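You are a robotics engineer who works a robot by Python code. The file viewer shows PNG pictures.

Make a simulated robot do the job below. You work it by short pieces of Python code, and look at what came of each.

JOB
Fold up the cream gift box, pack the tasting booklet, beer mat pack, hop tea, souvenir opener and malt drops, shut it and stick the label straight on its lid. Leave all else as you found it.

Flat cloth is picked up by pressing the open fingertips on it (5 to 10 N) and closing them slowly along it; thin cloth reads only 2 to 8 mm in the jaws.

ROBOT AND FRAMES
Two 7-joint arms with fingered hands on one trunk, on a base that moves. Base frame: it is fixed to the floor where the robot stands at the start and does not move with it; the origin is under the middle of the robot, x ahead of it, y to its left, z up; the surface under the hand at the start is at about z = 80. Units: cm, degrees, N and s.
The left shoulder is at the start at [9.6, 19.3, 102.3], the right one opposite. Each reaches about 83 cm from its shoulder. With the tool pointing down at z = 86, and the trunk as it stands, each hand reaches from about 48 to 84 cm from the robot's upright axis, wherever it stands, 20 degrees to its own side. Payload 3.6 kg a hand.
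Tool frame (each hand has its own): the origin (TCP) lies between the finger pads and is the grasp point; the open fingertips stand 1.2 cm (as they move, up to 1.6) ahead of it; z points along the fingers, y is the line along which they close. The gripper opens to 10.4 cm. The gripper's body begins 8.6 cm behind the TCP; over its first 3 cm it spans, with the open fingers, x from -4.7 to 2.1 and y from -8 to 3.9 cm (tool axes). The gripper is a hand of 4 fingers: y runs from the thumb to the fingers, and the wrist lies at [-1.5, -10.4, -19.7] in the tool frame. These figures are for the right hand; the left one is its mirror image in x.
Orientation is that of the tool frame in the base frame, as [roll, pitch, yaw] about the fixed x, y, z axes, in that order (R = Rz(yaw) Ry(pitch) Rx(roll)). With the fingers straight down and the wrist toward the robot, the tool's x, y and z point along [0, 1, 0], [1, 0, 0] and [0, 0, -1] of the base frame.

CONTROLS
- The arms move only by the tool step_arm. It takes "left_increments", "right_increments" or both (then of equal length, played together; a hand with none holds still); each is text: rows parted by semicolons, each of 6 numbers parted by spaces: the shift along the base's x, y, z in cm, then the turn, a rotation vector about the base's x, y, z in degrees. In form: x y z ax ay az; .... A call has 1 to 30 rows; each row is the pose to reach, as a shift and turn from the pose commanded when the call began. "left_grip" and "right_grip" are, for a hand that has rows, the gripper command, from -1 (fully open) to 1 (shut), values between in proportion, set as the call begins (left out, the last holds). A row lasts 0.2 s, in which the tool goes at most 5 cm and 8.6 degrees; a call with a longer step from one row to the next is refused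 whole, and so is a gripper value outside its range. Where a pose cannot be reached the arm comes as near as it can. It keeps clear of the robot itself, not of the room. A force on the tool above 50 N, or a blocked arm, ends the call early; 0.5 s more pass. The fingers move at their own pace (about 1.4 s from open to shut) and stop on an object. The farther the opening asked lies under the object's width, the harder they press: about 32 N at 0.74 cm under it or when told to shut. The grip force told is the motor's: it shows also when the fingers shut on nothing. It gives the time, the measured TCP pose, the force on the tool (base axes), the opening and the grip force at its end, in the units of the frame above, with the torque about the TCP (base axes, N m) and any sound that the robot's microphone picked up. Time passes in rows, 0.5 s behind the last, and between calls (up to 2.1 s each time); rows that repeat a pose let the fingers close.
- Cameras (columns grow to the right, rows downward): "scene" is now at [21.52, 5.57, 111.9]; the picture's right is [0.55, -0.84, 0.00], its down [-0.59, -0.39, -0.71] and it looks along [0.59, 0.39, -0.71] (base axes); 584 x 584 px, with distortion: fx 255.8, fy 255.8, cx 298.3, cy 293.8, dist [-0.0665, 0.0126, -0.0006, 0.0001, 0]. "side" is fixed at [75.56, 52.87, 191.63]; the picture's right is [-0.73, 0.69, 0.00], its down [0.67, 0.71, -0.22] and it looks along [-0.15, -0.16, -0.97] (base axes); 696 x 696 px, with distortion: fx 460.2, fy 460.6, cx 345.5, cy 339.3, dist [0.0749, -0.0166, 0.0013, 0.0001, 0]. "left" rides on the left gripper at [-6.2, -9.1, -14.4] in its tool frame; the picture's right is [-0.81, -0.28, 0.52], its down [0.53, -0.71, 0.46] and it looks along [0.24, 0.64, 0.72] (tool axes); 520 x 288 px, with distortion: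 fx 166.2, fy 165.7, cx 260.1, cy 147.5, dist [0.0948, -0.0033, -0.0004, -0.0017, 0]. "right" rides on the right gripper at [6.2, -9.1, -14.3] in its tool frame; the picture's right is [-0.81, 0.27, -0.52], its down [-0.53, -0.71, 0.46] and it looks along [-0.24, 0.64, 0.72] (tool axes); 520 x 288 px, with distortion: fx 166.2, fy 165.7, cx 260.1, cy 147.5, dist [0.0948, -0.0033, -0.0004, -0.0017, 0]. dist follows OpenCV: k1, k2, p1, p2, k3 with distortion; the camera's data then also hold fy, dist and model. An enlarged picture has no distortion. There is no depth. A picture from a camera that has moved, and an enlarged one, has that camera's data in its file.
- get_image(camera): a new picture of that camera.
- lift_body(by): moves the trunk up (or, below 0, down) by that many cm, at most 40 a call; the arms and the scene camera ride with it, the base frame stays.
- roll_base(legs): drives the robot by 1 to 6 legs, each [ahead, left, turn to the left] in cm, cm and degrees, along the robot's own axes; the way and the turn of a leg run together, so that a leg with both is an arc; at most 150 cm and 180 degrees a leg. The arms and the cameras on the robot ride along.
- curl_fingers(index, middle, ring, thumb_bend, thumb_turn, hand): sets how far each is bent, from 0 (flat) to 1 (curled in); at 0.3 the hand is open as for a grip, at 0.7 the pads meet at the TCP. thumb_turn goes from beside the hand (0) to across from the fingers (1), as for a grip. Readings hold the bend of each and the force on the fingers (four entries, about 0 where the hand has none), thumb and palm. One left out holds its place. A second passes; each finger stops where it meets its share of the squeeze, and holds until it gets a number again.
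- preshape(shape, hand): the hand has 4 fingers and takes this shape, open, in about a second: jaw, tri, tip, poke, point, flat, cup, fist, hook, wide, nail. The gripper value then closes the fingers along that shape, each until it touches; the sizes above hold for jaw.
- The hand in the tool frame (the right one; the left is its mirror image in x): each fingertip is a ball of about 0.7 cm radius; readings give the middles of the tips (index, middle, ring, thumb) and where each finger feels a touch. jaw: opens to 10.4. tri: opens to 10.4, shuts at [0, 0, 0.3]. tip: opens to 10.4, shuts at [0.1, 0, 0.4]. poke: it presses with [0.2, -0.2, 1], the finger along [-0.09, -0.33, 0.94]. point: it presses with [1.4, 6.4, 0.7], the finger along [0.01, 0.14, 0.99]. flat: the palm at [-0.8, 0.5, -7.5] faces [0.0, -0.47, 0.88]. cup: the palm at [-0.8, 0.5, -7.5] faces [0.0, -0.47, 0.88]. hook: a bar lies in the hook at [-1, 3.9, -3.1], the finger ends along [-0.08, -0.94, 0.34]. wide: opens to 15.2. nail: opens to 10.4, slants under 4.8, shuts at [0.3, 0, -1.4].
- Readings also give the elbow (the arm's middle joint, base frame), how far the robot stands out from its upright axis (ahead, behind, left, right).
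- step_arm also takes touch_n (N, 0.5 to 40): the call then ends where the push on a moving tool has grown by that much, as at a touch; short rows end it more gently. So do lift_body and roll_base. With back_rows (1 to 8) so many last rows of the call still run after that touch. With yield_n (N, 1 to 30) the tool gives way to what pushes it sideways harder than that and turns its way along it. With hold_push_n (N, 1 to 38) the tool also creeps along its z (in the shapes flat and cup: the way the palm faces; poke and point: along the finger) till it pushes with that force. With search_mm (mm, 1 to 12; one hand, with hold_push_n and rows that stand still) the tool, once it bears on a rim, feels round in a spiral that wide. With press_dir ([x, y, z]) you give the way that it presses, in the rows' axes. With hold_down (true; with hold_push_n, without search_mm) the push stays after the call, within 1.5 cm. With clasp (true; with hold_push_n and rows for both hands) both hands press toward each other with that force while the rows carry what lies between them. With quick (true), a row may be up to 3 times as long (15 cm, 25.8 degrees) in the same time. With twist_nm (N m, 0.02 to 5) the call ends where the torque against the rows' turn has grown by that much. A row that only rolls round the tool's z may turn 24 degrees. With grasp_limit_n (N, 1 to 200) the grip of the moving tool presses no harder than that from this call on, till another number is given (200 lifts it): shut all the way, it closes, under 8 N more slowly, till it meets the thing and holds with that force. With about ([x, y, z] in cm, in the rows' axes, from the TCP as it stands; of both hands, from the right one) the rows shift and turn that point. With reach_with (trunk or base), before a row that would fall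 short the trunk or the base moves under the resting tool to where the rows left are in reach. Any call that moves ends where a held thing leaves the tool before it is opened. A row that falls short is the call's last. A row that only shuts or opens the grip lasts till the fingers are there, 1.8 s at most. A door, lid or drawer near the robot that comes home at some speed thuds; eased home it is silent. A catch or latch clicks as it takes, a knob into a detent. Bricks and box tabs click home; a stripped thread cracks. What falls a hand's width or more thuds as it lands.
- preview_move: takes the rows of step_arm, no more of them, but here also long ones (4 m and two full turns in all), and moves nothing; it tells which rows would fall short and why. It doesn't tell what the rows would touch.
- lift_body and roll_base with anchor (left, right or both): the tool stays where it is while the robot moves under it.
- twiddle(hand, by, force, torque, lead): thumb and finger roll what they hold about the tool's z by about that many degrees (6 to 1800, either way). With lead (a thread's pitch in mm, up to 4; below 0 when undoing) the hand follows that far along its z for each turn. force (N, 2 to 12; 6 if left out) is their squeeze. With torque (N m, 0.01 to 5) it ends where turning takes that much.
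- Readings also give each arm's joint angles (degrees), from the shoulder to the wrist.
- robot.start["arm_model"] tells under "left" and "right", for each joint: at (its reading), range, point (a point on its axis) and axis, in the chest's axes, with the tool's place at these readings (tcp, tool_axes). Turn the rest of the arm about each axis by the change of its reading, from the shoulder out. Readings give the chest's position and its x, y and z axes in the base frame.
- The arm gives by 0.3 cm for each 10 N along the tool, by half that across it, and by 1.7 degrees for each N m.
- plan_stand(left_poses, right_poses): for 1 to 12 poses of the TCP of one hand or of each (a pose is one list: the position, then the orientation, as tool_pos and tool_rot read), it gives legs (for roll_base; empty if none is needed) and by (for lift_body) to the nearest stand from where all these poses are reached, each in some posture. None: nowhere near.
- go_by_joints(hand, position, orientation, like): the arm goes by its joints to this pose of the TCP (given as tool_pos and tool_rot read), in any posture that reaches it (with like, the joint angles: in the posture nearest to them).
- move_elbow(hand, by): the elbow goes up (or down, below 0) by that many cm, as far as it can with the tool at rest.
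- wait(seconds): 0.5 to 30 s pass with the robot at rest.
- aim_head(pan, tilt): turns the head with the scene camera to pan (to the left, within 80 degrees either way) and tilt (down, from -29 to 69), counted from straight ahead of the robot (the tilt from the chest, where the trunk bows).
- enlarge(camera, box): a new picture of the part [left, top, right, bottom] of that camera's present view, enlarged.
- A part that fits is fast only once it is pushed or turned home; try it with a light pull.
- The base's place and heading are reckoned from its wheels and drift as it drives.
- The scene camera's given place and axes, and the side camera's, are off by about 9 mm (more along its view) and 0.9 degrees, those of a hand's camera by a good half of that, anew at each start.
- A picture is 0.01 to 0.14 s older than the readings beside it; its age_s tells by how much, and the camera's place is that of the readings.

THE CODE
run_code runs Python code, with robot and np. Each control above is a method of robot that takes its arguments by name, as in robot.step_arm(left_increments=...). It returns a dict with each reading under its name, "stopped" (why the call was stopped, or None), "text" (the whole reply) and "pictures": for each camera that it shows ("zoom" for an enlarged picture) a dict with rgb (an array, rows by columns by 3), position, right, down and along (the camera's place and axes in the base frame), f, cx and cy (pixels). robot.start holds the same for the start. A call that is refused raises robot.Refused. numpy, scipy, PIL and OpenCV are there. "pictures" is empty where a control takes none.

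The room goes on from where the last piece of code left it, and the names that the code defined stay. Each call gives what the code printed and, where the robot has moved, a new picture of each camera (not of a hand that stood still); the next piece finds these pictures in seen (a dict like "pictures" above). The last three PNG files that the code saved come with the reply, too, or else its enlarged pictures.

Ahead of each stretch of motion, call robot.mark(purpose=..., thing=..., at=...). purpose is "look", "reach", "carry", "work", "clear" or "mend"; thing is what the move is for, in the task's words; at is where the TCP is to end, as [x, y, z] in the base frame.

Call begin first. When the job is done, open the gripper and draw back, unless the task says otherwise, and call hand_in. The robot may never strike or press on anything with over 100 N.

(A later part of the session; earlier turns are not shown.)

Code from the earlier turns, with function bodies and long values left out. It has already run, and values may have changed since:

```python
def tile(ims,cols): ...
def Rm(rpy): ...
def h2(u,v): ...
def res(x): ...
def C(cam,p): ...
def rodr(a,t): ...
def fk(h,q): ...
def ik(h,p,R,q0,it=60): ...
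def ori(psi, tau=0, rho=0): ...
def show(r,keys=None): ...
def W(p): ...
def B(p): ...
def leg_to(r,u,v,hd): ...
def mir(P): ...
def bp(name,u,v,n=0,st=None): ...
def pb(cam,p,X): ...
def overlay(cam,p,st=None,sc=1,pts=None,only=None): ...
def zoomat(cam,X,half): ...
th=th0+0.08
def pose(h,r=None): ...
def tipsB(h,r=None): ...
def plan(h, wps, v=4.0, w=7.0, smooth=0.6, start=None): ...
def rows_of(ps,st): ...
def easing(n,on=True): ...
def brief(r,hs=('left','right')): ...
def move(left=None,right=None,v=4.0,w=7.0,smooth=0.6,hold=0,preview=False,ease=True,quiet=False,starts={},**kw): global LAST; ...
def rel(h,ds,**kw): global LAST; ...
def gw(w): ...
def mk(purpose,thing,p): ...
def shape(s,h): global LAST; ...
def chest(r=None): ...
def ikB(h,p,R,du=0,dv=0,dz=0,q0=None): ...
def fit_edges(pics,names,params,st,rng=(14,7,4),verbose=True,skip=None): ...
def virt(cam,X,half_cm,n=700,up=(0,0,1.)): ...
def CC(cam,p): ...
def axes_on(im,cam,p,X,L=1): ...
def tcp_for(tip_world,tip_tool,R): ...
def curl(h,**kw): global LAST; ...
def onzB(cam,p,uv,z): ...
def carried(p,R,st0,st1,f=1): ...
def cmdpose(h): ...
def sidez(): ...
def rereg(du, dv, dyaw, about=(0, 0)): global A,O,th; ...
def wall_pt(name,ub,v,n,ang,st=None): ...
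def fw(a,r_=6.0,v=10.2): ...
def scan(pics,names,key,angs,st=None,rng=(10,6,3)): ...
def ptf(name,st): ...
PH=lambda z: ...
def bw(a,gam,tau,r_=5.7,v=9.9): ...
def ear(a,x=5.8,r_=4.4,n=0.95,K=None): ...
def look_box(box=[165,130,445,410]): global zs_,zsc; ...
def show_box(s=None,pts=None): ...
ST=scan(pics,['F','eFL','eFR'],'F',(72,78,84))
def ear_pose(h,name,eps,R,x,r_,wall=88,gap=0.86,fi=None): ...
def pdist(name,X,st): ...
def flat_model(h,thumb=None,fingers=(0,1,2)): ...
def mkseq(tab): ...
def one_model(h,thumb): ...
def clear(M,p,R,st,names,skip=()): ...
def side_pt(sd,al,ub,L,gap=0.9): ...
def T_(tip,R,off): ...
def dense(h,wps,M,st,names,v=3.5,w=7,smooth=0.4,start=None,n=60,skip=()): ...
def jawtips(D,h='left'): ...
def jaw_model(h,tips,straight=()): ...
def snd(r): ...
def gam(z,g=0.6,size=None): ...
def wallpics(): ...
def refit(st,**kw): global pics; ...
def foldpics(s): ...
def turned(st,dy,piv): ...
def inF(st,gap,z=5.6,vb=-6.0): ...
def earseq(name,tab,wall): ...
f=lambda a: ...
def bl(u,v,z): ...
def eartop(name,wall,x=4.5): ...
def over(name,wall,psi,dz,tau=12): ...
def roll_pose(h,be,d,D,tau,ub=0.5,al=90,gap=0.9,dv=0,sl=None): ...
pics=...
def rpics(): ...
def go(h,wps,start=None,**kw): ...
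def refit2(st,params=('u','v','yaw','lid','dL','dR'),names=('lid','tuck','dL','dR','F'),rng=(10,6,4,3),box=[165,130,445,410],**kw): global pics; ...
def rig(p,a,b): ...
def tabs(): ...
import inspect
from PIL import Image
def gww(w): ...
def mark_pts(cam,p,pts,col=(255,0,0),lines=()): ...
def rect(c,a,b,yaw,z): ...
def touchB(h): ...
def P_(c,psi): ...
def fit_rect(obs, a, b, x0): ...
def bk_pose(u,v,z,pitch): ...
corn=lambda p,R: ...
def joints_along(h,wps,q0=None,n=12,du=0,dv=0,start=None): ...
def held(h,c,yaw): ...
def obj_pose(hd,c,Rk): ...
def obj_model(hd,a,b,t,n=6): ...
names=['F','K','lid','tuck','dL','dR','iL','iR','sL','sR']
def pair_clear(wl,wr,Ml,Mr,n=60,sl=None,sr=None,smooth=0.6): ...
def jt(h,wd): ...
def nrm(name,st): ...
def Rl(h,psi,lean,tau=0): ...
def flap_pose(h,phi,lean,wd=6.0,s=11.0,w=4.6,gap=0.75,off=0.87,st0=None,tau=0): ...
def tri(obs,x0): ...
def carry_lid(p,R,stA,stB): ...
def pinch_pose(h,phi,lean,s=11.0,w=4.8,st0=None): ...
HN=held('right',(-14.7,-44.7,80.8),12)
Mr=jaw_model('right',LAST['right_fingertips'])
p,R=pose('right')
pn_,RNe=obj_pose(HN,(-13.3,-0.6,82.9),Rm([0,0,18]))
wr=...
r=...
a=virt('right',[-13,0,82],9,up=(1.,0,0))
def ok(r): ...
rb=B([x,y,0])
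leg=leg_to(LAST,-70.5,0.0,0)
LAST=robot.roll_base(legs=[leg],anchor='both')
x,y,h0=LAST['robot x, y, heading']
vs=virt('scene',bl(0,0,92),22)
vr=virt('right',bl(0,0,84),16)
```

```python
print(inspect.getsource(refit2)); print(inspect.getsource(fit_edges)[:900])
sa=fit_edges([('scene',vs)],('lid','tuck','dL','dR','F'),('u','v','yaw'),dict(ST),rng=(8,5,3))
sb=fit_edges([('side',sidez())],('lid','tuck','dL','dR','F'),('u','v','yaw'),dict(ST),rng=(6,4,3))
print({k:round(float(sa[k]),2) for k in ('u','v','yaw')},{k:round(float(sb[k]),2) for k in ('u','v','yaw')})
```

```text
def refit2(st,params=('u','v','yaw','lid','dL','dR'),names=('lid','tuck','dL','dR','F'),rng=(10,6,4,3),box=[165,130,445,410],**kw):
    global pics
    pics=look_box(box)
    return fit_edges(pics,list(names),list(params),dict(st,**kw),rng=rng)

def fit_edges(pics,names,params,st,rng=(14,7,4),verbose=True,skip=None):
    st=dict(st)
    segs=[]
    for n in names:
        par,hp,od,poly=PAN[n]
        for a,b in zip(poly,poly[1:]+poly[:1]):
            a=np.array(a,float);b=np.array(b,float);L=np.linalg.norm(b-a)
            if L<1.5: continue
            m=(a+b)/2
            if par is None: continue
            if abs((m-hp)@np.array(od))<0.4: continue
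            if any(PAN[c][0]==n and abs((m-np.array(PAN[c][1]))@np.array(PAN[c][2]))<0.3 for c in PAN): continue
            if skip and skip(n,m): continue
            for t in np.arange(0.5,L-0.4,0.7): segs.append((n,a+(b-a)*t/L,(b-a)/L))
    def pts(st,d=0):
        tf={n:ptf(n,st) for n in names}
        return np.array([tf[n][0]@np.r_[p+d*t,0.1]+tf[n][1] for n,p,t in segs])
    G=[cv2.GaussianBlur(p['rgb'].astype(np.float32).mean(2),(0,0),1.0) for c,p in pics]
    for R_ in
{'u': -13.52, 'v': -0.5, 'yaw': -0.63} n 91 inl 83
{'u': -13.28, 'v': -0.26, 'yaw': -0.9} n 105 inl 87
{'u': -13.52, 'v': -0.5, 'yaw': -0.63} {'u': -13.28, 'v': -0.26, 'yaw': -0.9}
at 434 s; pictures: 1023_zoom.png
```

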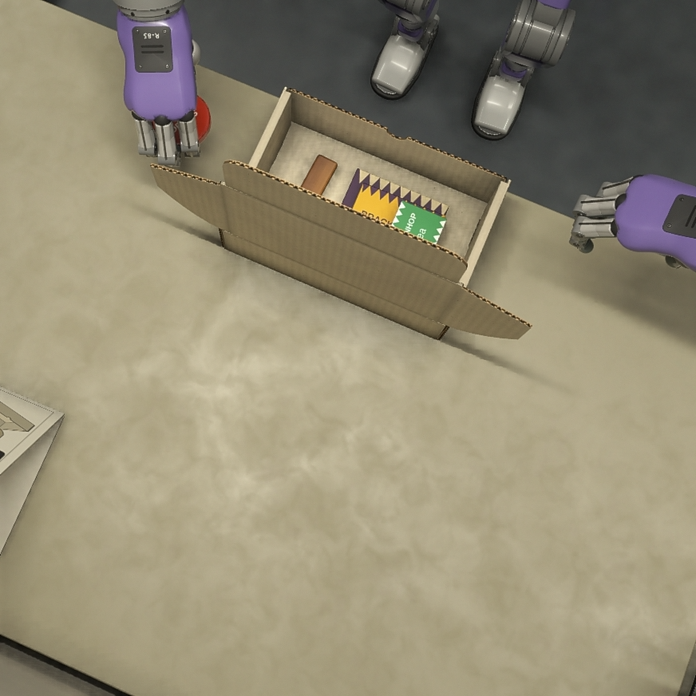

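```python
rereg(-0.22,-0.1,0.15,about=(-13.2,0))
p,R=pose('right');print(p)
wr=[((-14.2,-17,92),R,3),((-14.2,-11,92.4),R),(pn_+[-0.5,-2,8.6],Rm([0,0,3])@RNe),(pn_+[-0.3,-0.2,5],RNe,2.5),(pn_+[0,-0.1,2],RNe,2),(pn_+[0,0,0.5],RNe,1.0)]
dense('right',wr,Mr,ST,names,n=80);dense('right',wr,obj_model(HN,5.2,5.2,1.5),ST,names,n=80)
pv=move(right=wr,preview=True)
if 'every row is in reach' in pv['text']:
    mk('carry','malt drops',pn_)
    r=move(right=wr)
    if ok(r): r=move(right=[(pn_+[0,0,-0.5],RNe,0.3)],touch_n=2.5,ease=False)
a=virt('right',[-13,0,82],9,up=(1.,0,0));Image.fromarray(a['rgb']).save('a1.png')
```

```text
[-13.95007793 -19.73836342  89.68      ]
{'F': (2.9, 'thumb', 0.99), 'K': (1.3, 'c1', 0.97), 'lid': (1.4, 'c1', 0.84), 'tuck': (5.4, 'palm', 0.34), 'dL': (8.5, 'c0', 0.92), 'dR': (2.0, 'c1', 0.03), 'iL': (8.0, 'c0', 0.91), 'iR': (2.7, 't0', 0.19), 'sL': (8.0, 'c0', 0.91), 'sR': (2.7, 't0', 0.18)}
{'F': (4.1, 'obj', 0.63), 'K': (4.6, 'obj', 0.89), 'lid': (5.1, 'obj', 0.71), 'tuck': (12.2, 'obj', 0.3), 'dL': (10.5, 'obj', 0.72), 'dR': (5.4, 'obj', 0.18), 'iL': (8.1, 'obj', 0.95), 'iR': (2.5, 'obj', 0.16), 'sL': (8.3, 'obj', 0.73), 'sR': (2.5, 'obj', 0.11)}
11 rows: every row is in reach
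right fingertips at the last pose, as now bent (base frame): [[47.9, 37.4, 83.5], [49.2, 36.2, 83.4], [49.9, 34.6, 83.6], [43.5, 32.8, 83.5]]
left p [-16.18  23.51  97.93] y [-0.09 -1.    0.  ] z [-0. -0. -1.] F [0.6 0.2 0.7] w 5.95 g 0.1 ff [0.1, 0.0, 0.0, 0.0, 0.1, 0.1] q [107, 49, -64, 74, -67, 91, 111]
right p [-13.3   -0.36  83.96] y [0.95 0.31 0.01] z [-0.    0.05 -1.  ] F [0.5 0.2 0.3] w 4.77 g 11.8 ff [6.0, 5.2, 0.2, 0.1, 10.7, 0.0] q [72, 17, -47, 96, 26, -79, 33]
  | right_touch: [[0.48, 2.69, 0.36], [-1.01, 2.97, 0.51], -, [-0.02, -2.6, 0.36]] | right joints allow a turn about the tool's z of: [90.0, -110.0]
STOPPED: stopped in row 4 (right hand): the force on the tool changed by as much as was asked; the commanded pose now lies on the row's line, as far along as the tool got
left p [-16.19  23.5   97.93] y [-0.09 -1.    0.  ] z [-0. -0. -1.] F [-0.3 -0.5  0. ] w 5.95 g 0.0 ff [0.0, 0.0, 0.0, 0.1, 0.0, 0.0] q [107, 49, -64, 74, -67, 91, 111]
right p [-13.2   -0.25  83.13] y [0.95 0.31 0.02] z [-0.    0.05 -1.  ] F [ 0.2 -0.4  0.3] w 4.8 g 12.1 ff [5.8, 5.4, 0.1, 0.1, 10.7, 0.0] q [71, 17, -47, 96, 25, -78, 32]
  | right_touch: [[0.51, 2.71, 0.39], [-1.02, 2.89, 0.41], -, [0.0, -2.7, 0.34]] | right joints allow a turn about the tool's z of: [100.0, -110.0] | stopped in row 4 (right hand): the force on the tool changed by as much as was asked; the commanded pose now lies on the row's line, as far along as the tool got
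at 438 s; pictures: scene, right, side, a1.png
```

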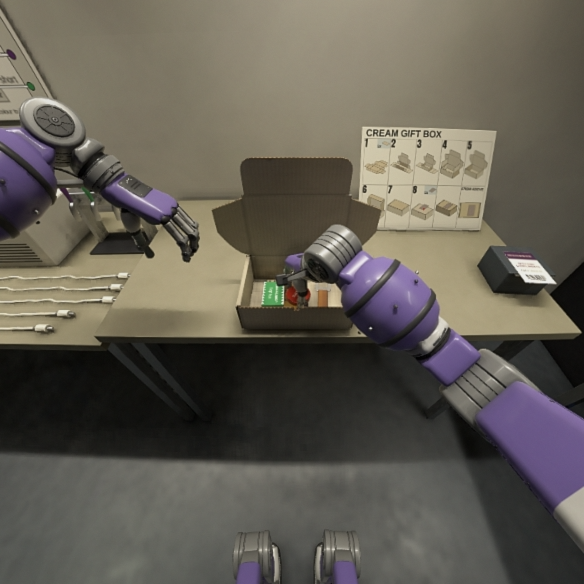

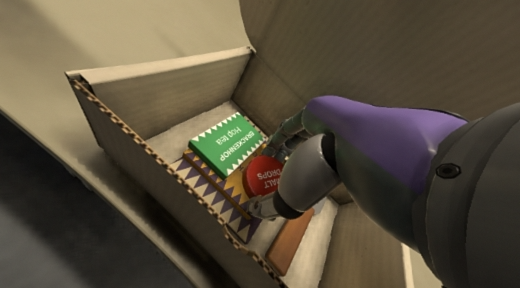

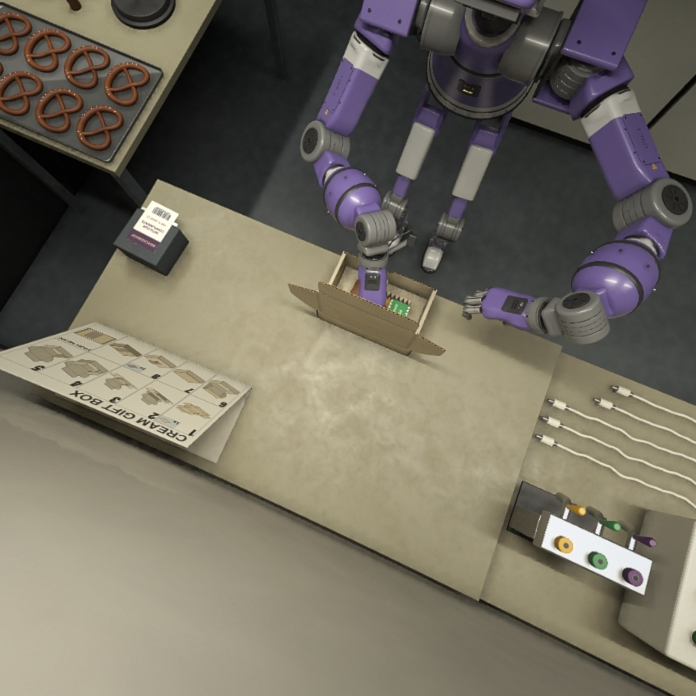

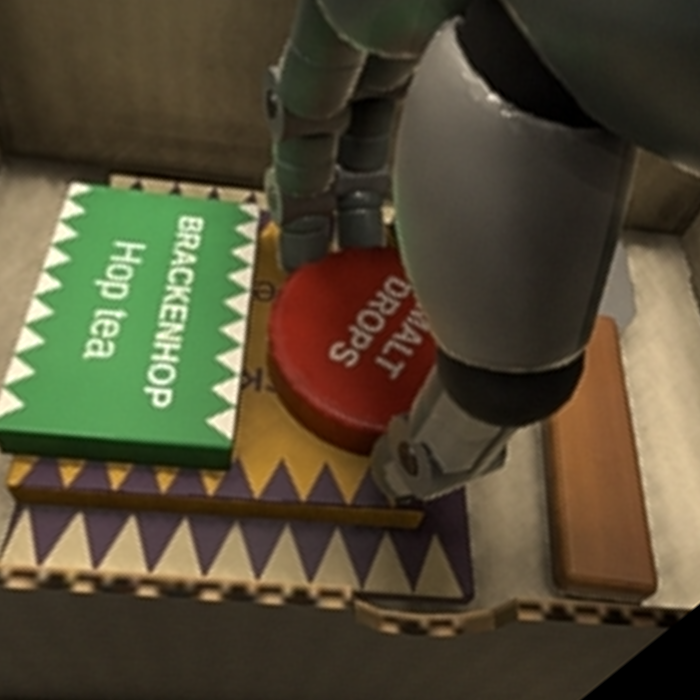

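```python
mk('clear','malt drops',pn_+[-1,0,10])
p,R=pose('right')
r=move(right=[(p,R,1)],right_grip=gw(6.5),hold=1,ease=False,quiet=True);print(r['right_gripper_width'],r['right_finger forces'])
def flap_seq(h,st0):
    a=flap_pose(h,0,25,wd=6.4,s=11.2,w=5.2,gap=1.15,off=1.9,st0=st0)
    pre=(a[0]-a[1][:,2]*4.2+[-0.2,0,0],a[1])
    fold=[flap_pose(h,ph,ln,wd=6.4,s=11.2,w=5.2,gap=0.75,off=of,st0=st0) for ph,ln,of in ((5,25,1.5),(20,24,1.4),(40,22,1.25),(60,20,1.1),(80,18,0.95),(102,17,0.87))]
    pin=pinch_pose(h,102,15,s=11.0,w=5.0,st0=st0)
    sw=[]
    for th_ in (12,22,32,42):
        s2=dict(pin[2]);s2['lid']=st0['lid']+th_;sw.append(carry_lid(pin[0],pin[1],pin[2],s2))
    return pre,a,fold,pin,sw
SQ={h:flap_seq(h,ST) for h in ('left','right')}
for h in SQ:
    pre,a,fold,pin,sw=SQ[h];M=jaw_model(h,jt(h,6.4))
    print(h,'pre',np.round(pre[0],1),clear(M,*pre,ST,['lid','tuck','dL' if h=='left' else 'dR']))
    for x in [a]+fold: print('  ',round(x[2]),np.round(x[0],1),clear(M,x[0],x[1],x[3],['lid','tuck','dL' if h=='left' else 'dR']))
    print('  pin',np.round(pin[0],1),np.round(pin[1][:,1],2),np.round(fold[-1][1][:,1],2),'swing end',np.round(sw[-1][0],1))
preL,preR=SQ['left'][0],SQ['right'][0]
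wl=[((-13,17,103),Rl('left',-112,12)),preL]
wr=[(p+[-0.2,0,3],R,2.5),(p+[-1.5,-1,10],R),((-15,-8,99),Rl('right',-65,8)),((-11.5,-12.5,103.5),Rl('right',-108,20)),preR]
Mr=jaw_model('right',jt('right',6.4));Ml=jaw_model('left',jt('left',6.4))
dense('right',wr,Mr,ST,names,n=80);dense('left',wl,Ml,ST,names);pair_clear(wl,wr,Ml,Mr)
move(left=wl,right=wr,preview=True)
full={h:w+[SQ[h][1][:2]]+[x[:2] for x in SQ[h][2]]+[SQ[h][3][:2]]+SQ[h][4] for h,w in (('left',wl),('right',wr))}
move(left=full['left'],preview=True);move(right=full['right'],preview=True)
```

```text
6.59 [0.0, 0.1, 0.0, 0.1, 0.0, 0.0]
left pre [ -7.3  12.7 102.3] {'lid': '2.3 t2', 'tuck': '2.6 palm', 'dL': '0.9 thumb'}
   -132 [-5.3 12.7 98.5] {'lid': '0.3 t2', 'tuck': '0.4 palm', 'dL': '-0.4 thumb'}
   -122 [-5.6 12.4 98.7] {'lid': '-0.1 t2', 'tuck': '0.6 palm', 'dL': '-0.6 thumb'}
   -110 [-6.5 12.1 99. ] {'lid': '-0.1 t2', 'tuck': '1.0 palm', 'dL': '-0.6 thumb'}
   -96 [-7.6 11.3 99.5] {'lid': '-0.1 t2', 'tuck': '0.9 c2', 'dL': '-0.4 thumb'}
   -85 [-8.4 10.1 99.8] {'lid': '-0.1 t2', 'tuck': '0.5 c2', 'dL': '-0.3 thumb'}
   -77 [ -8.9   8.4 100. ] {'lid': '-0.1 t2', 'tuck': '0.3 c2', 'dL': '-0.1 thumb'}
   -75 [ -9.1   6.4 100. ] {'lid': '-0.1 t2', 'tuck': '0.2 c2', 'dL': '-0.2 thumb'}
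  pin [-9.7  9.5 99.5] [ 0.19 -0.98 -0.  ] [ 0.24 -0.97  0.08] swing end [-16.    9.6  93.3]
right pre [ -7.6 -13.7 102.3] {'lid': '2.3 t2', 'tuck': '2.6 palm', 'dR': '0.9 thumb'}
   -132 [ -5.6 -13.7  98.5] {'lid': '0.3 t2', 'tuck': '0.4 palm', 'dR': '-0.4 thumb'}
   -122 [ -6.  -13.4  98.7] {'lid': '-0.1 t2', 'tuck': '0.6 palm', 'dR': '-0.6 thumb'}
   -110 [ -6.9 -13.1  99. ] {'lid': '-0.1 t2', 'tuck': '1.0 palm', 'dR': '-0.6 thumb'}
   -96 [ -7.9 -12.3  99.5] {'lid': '-0.1 t2', 'tuck': '0.9 c2', 'dR': '-0.4 thumb'}
   -85 [ -8.7 -11.1  99.8] {'lid': '-0.1 t2', 'tuck': '0.5 c2', 'dR': '-0.3 thumb'}
   -77 [ -9.1  -9.4 100. ] {'lid': '-0.1 t2', 'tuck': '0.3 c2', 'dR': '-0.1 thumb'}
   -75 [ -9.2  -7.4 100. ] {'lid': '-0.1 t2', 'tuck': '0.2 c2', 'dR': '-0.2 thumb'}
  pin [ -9.9 -10.4  99.5] [ 0.22  0.98 -0.  ] [0.27 0.96 0.08] swing end [-16.3 -10.3  93.3]
{'F': (2.5, 'thumb', 0.1), 'K': (1.1, 'c1', 0.0), 'lid': (1.2, 'c2', 0.01), 'tuck': (2.6, 'palm', 1.0), 'dL': (8.4, 'c0', 0.01), 'dR': (0.9, 'thumb', 1.0), 'iL': (7.9, 'c0', 0.0), 'iR': (6.3, 'wrist', 0.0), 'sL': (7.9, 'c0', 0.03), 'sR': (6.3, 'wrist', 0.0)}
{'F': (12.2, 't0', 0.0), 'K': (12.6, 't0', 1.0), 'lid': (2.3, 't2', 1.0), 'tuck': (2.6, 'palm', 1.0), 'dL': (0.9, 'thumb', 1.0), 'dR': (18.1, 'c2', 1.0), 'iL': (11.5, 't0', 1.0), 'iR': (23.2, 't2', 1.0), 'sL': (11.3, 't1', 0.0), 'sR': (23.2, 't2', 1.0)}
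hands (np.float64(11.8), 'c2', 'c1', np.float64(0.64))
21 rows: every row is in reach
left fingertips at the last pose, as now bent (base frame): [[44.7, 46.0, 100.8], [46.2, 45.4, 101.4], [47.6, 44.7, 102.3], [47.2, 52.6, 103.2]]
right fingertips at the last pose, as now bent (base frame): [[53.1, 26.2, 100.7], [53.6, 27.7, 101.2], [54.1, 29.2, 102.0], [60.0, 23.0, 103.2]]
24 rows: every row is in reach
left fingertips at the last pose, as now bent (base frame): [[41.3, 39.5, 93.3], [42.0, 40.2, 94.7], [42.4, 40.7, 96.3], [37.5, 46.0, 92.8]]
37 rows: every row is in reach
right fingertips at the last pose, as now bent (base frame): [[46.2, 28.3, 93.2], [47.1, 28.5, 94.6], [47.9, 28.4, 96.2], [48.3, 20.6, 92.7]]
at 440 s; pictures: scene, right, side
```

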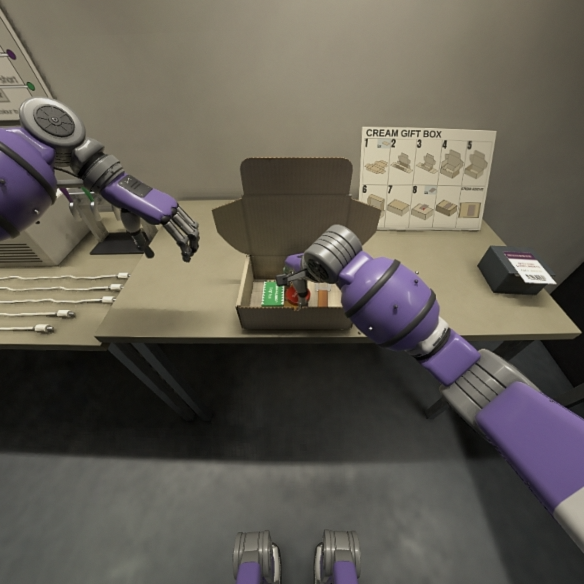

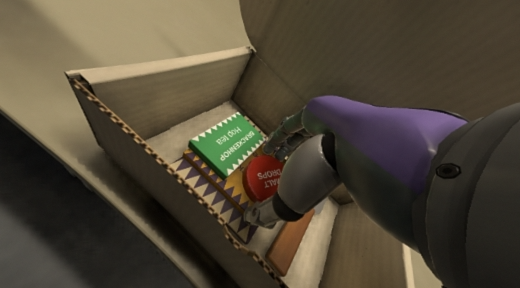

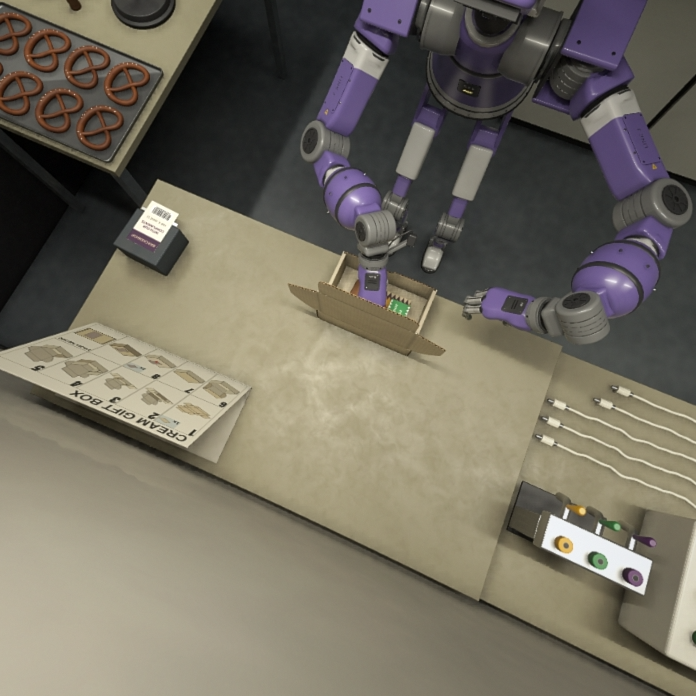

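```python
mk('reach','dust flaps of the lid',preR[0])
r=move(left=wl,right=wr,left_grip=gww(6.4))
print(np.round(tipsB('left'),1),np.round(tipsB('right'),1))
TT=np.vstack([tipsB('left'),tipsB('right')])
vs=virt('scene',bl(2,0,94),22);overlay('scene',vs,ST,pts=TT).save('a1.png')
overlay('side',sidez(),ST,pts=TT).save('a2.png')
```

```text
left p [ -7.41  12.54 102.36] y [-0.61 -0.74 -0.28] z [ 0.42 -0.   -0.91] F [-0.  -0.5 -0.4] w 6.36 g 0.1 ff [0.0, 0.0, 0.1, 0.0, 0.0, 0.0] q [118, 25, -67, 56, -80, 95, 76]
right p [ -7.83 -13.8  102.55] y [-0.59  0.76 -0.28] z [ 0.42 -0.01 -0.91] F [ 0.5  0.3 -0.3] w 6.59 g 0.0 ff [0.0, 0.0, 0.0, 0.1, 0.0, 0.0] q [108, 21, -43, 58, 81, -106, -104]
  | left joints allow a turn about the tool's z of: [270.0, -80.0] | right joints allow a turn about the tool's z of: [230.0, -80.0]
[[-10.   10.  100.8]
 [ -8.9   8.9 101.2]
 [ -7.9   7.8 102.1]
 [ -4.9  15.5 103.2]] [[-10.4 -11.3 100.9]
 [ -9.2 -10.1 101.4]
 [ -8.1  -9.  102.2]
 [ -5.3 -16.9 103.4]]
at 444 s; pictures: scene, right, left, side, a1.png, a2.png
```

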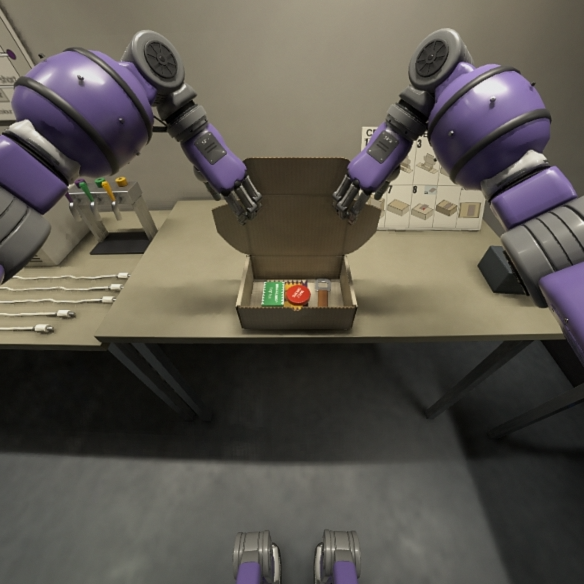

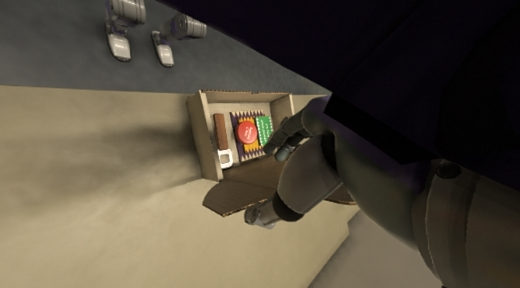

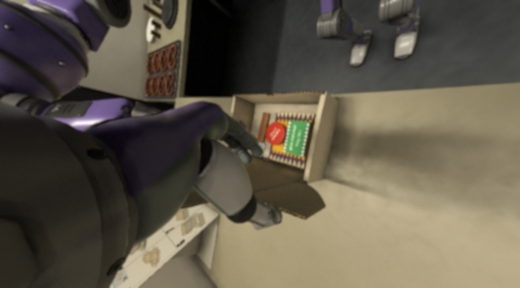

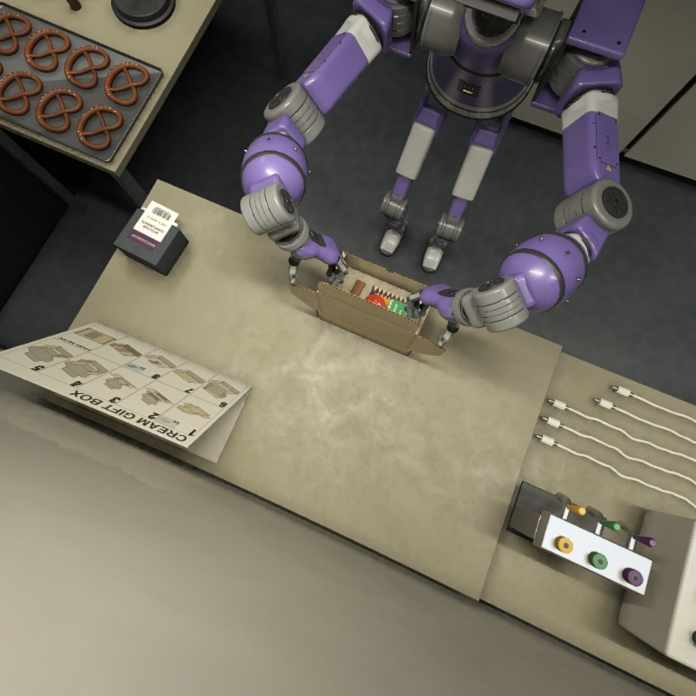

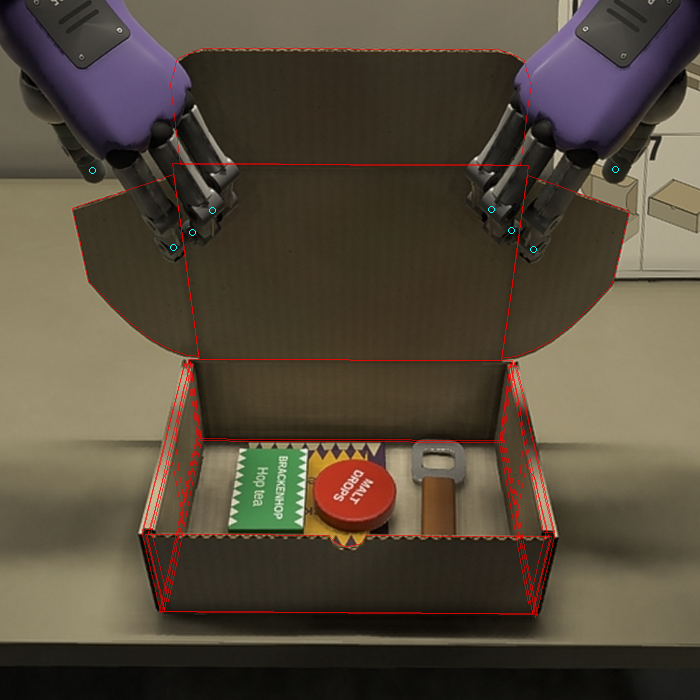

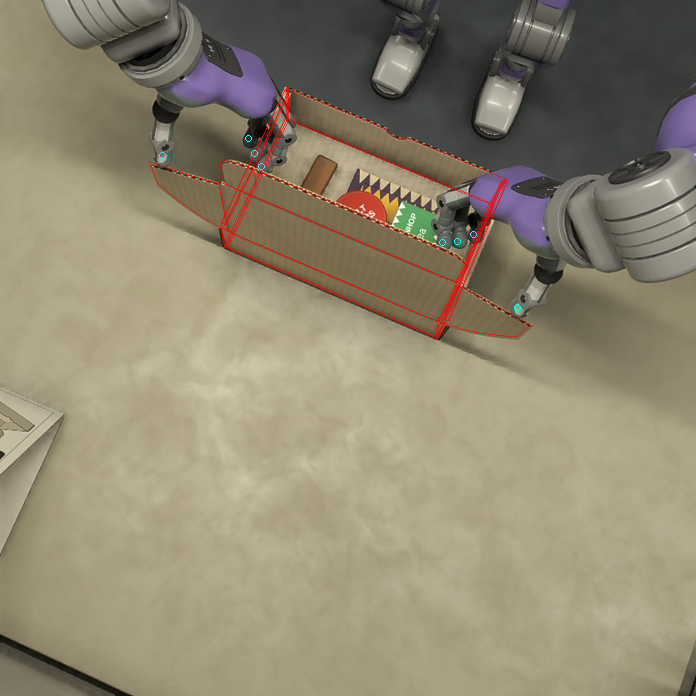

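```python
def w_(h,k0,k1,first=False):
    pre,a,fold,pin,sw=SQ[h]
    return ([(pre[0]+[1.0,0,-0.6],pre[1],1.0),(a[0],a[1],1.3)] if first else [])+[(x[0],x[1],0.9) for x in fold[k0:k1]]
mk('work','dust flaps of the lid',SQ['right'][2][3][0])
r=move(left=w_('left',0,4,True),right=w_('right',0,4,True),w=5,smooth=0.4)
touchB('left');touchB('right')
TT=np.vstack([tipsB('left'),tipsB('right')])
st=dict(ST,dL=60,dR=60)
vs=virt('scene',bl(2,0,94),20);overlay('scene',vs,st,pts=TT).save('a1.png')
overlay('side',sidez(),st,pts=TT).save('a2.png')
```

```text
left p [-8.47 10.17 99.89] y [ 0.07 -1.    0.02] z [ 0.34 -0.   -0.94] F [-1.4  1.5 -1.3] w 6.58 g 0.0 ff [0.1, 0.0, 3.0, 0.1, 2.1, 0.1] q [107, 38, -64, 82, -86, 67, 126]
right p [ -8.39 -10.9   99.61] y [0.1  0.99 0.03] z [ 0.34 -0.01 -0.94] F [ 1.1 -2.  -0.5] w 5.48 g 0.8 ff [0.0, 0.0, 0.7, 0.1, 2.3, 0.0] q [91, 28, -35, 83, 74, -84, -54]
  | left_touch: [-, -, [3.28, 3.95, 0.53], [-0.44, -3.75, -0.58]] | right_touch: [-, -, [-3.31, 2.89, 0.24], [0.24, -3.23, -0.16]] | left joints allow a turn about the tool's z of: [320.0, -30.0] | right joints allow a turn about the tool's z of: [170.0, -120.0]
2 [ -4.95   6.46 100.61] from tip centre [ 0.59 -0.11 -0.28]
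3 [ -9.32  13.88 100.19] from tip centre [-0.69 -0.29  0.64]
2 [ -4.94  -8.36 100.6 ] from tip centre [ 0.65 -0.05 -0.05]
3 [ -8.98 -14.09  99.58] from tip centre [-0.58  0.5   0.22]
at 448 s; pictures: scene, right, left, side, a1.png, a2.png
```

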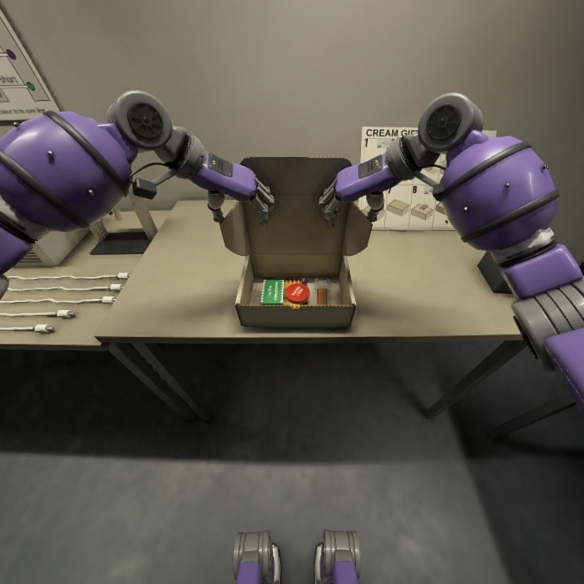

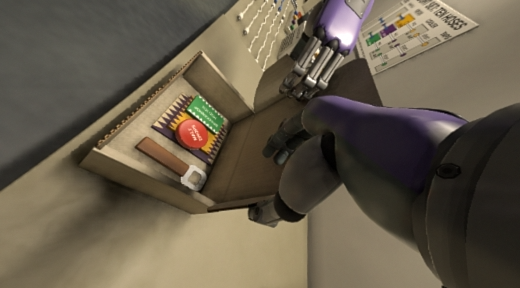

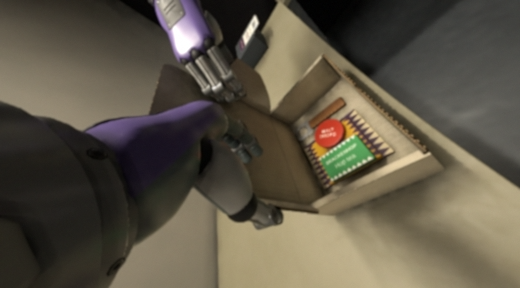

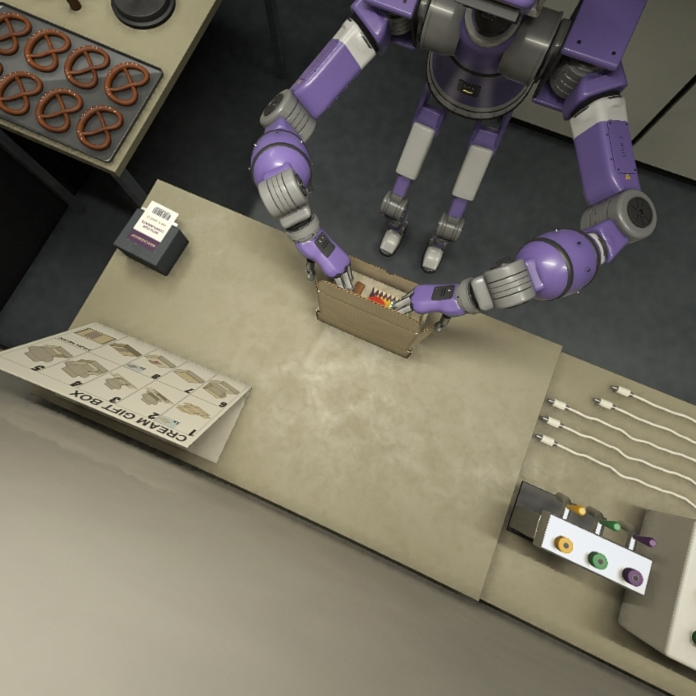

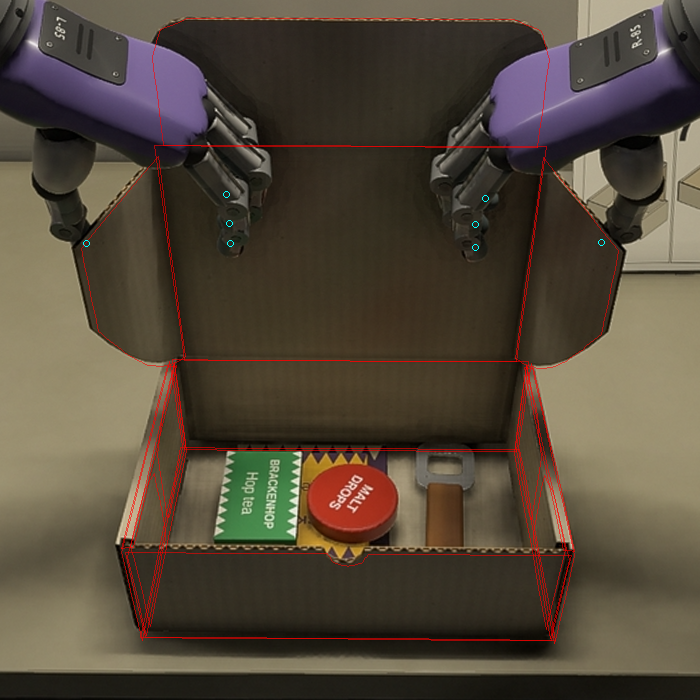

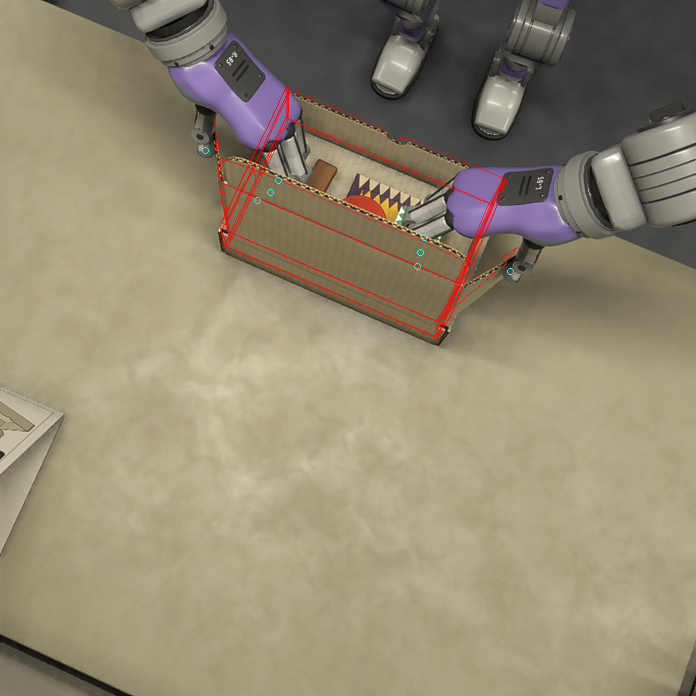

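```python
print(LAST['right_fingertips'],LAST['left_fingertips'],LAST['right_bend'])
def fitbox(st,params,names,extra=(),rng=(10,6,4,3)):
    global pics
    pics=[('scene',virt('scene',bl(0,0,90),21)),('side',sidez())]+[(h,virt(h,bl(0,0,88),19,up=(1.,0,0))) for h in extra]
    return fit_edges(pics,list(names),list(params),dict(st),rng=rng)
def showfit(st,pts=None):
    tile([overlay(c,p,st,pts=pts).resize((700,700)) for c,p in pics],2).save('a1.png')
s1=fitbox(dict(ST,u=-12.6,lid=5,dL=58,dR=58),('u','v','yaw','lid','dL','dR','tuck'),('lid','tuck','dL','dR','F','oL','oR'),extra=('left','right'))
showfit(s1)
```

```text
[[0.59, 3.34, 0.38], [-1.04, 3.38, 0.34], [-2.71, 2.88, -0.03], [-0.28, -3.68, 0.25]] [[-0.53, 3.96, 0.33], [1.05, 3.91, 0.48], [2.83, 3.81, 0.06], [0.01, -4.01, 0.26]] [0.49, 0.49, 0.54, 0.49, 1.0]
{'u': -12.74, 'v': -0.38, 'yaw': -0.95, 'lid': 5.51, 'dL': 54.24, 'dR': 55.41, 'tuck': -2.6} n 331 inl 244
at 448 s; pictures: a1.png
```

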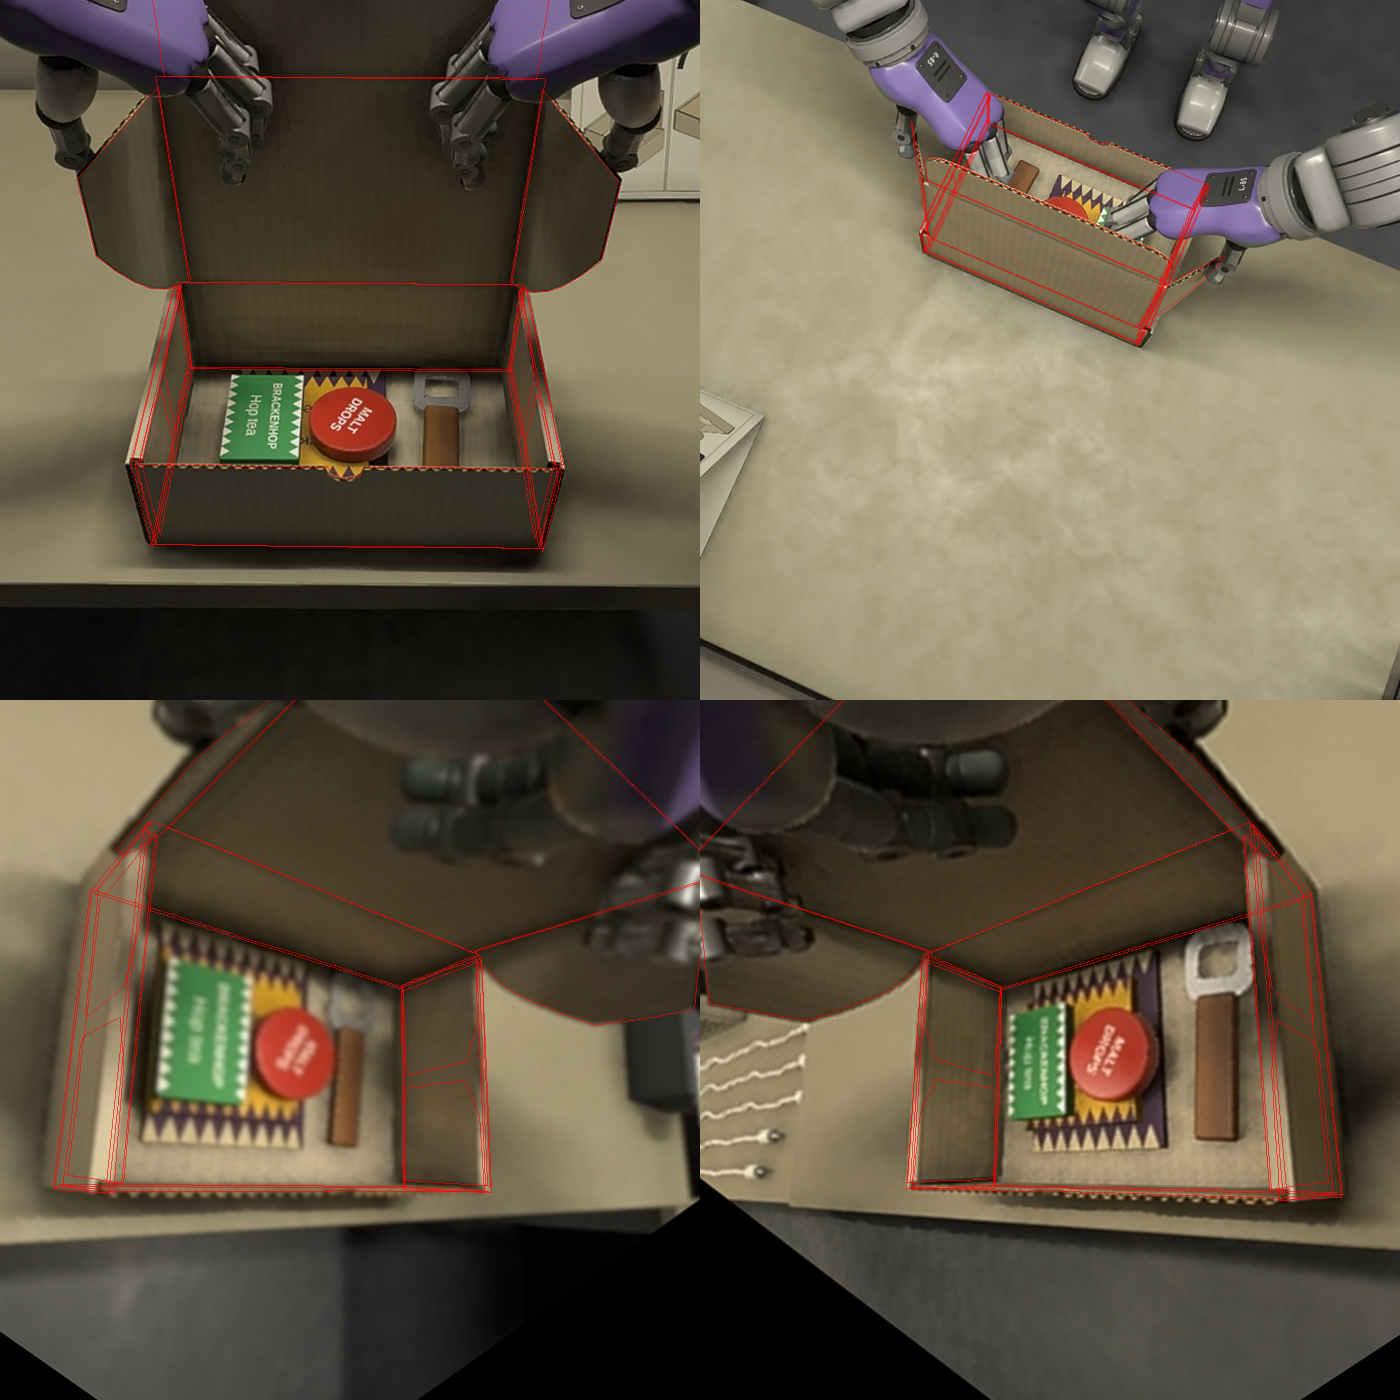

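```python
ST.update(u=s1['u'],v=s1['v'],yaw=s1['yaw'],lid=5.0)
WD={'left':6.4,'right':5.75}
F2={h:[flap_pose(h,ph,ln,wd=WD[h],s=11.1,w=5.1,gap=0.85,off=of) for ph,ln,of in ((72,20,0.95),(88,19,0.87),(103,18,0.85))] for h in WD}
for h in F2: print([(round(x[2]),np.round(x[0],1).tolist()) for x in F2[h]])
wl=[(x[0],x[1],0.9) for x in F2['left']];wr=[(x[0],x[1],0.9) for x in F2['right']]
pair_clear(wl,wr,jaw_model('left',jt('left',6.4)),jaw_model('right',jt('right',5.6)))
r=move(left=wl,right=wr,w=5,smooth=0.4)
touchB('left');touchB('right');print(LAST['right_fingertips'],LAST['left_fingertips'])
s1=fitbox(dict(ST,dL=100,dR=100),('u','v','yaw','lid','dL','dR','tuck'),('lid','tuck','dL','dR','F','oL','oR'),extra=('left','right'))
showfit(s1,np.vstack([tipsB('left'),tipsB('right')]))
```

```text
[(-81, [-8.8, 9.1, 99.6]), (-77, [-9.1, 7.7, 99.6]), (-77, [-9.1, 6.3, 99.6])]
[(-80, [-9.1, -10.3, 99.6]), (-76, [-9.3, -8.9, 99.6]), (-75, [-9.4, -7.6, 99.6])]
hands (np.float64(1.0), 'c1', 'c1', np.float64(1.0))
left p [-9.04  6.39 99.61] y [ 0.21 -0.98  0.07] z [ 0.31 -0.   -0.95] F [-0.9  2.2  0.2] w 6.38 g 0.0 ff [0.0, 0.0, 1.0, 0.0, 1.8, 0.0] q [107, 36, -66, 87, -93, 62, 143]
right p [-9.57 -7.57 99.74] y [0.26 0.96 0.08] z [ 0.31 -0.01 -0.95] F [ 0.2 -2.  -0.1] w 6.83 g 0.1 ff [0.0, 0.0, 0.9, 0.1, 2.0, 0.0] q [89, 27, -36, 90, 68, -82, -39]
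  | left_touch: [-, -, [3.39, 4.33, 0.18], [-0.05, -3.36, 0.25]] | right_touch: [-, -, [-3.33, 4.12, 0.14], [-0.06, -3.64, 0.33]] | left joints allow a turn about the tool's z of: [330.0, -20.0] | right joints allow a turn about the tool's z of: [150.0, -130.0]
2 [ -4.94   2.91 100.78] from tip centre [ 0.72 -0.23  0.09]
3 [-9.7   9.66 99.12] from tip centre [ 0.08 -0.65  0.04]
2 [ -5.41  -4.51 100.91] from tip centre [ 0.57 -0.12  0.05]
3 [-10.36 -11.1   99.17] from tip centre [0.1  0.68 0.05]
[[0.55, 3.87, 0.39], [-1.09, 4.05, 0.49], [-2.76, 4.08, 0.01], [-0.14, -4.32, 0.35]] [[-0.53, 3.96, 0.33], [1.05, 3.91, 0.48], [2.75, 3.95, 0.04], [0.01, -4.01, 0.26]]
{'u': -13.1, 'v': -0.13, 'yaw': -3.32, 'lid': 4.78, 'dL': 100.96, 'dR': 98.88, 'tuck': -3.17} n 279 inl 204
at 450 s; pictures: scene, right, left, side, a1.png
```

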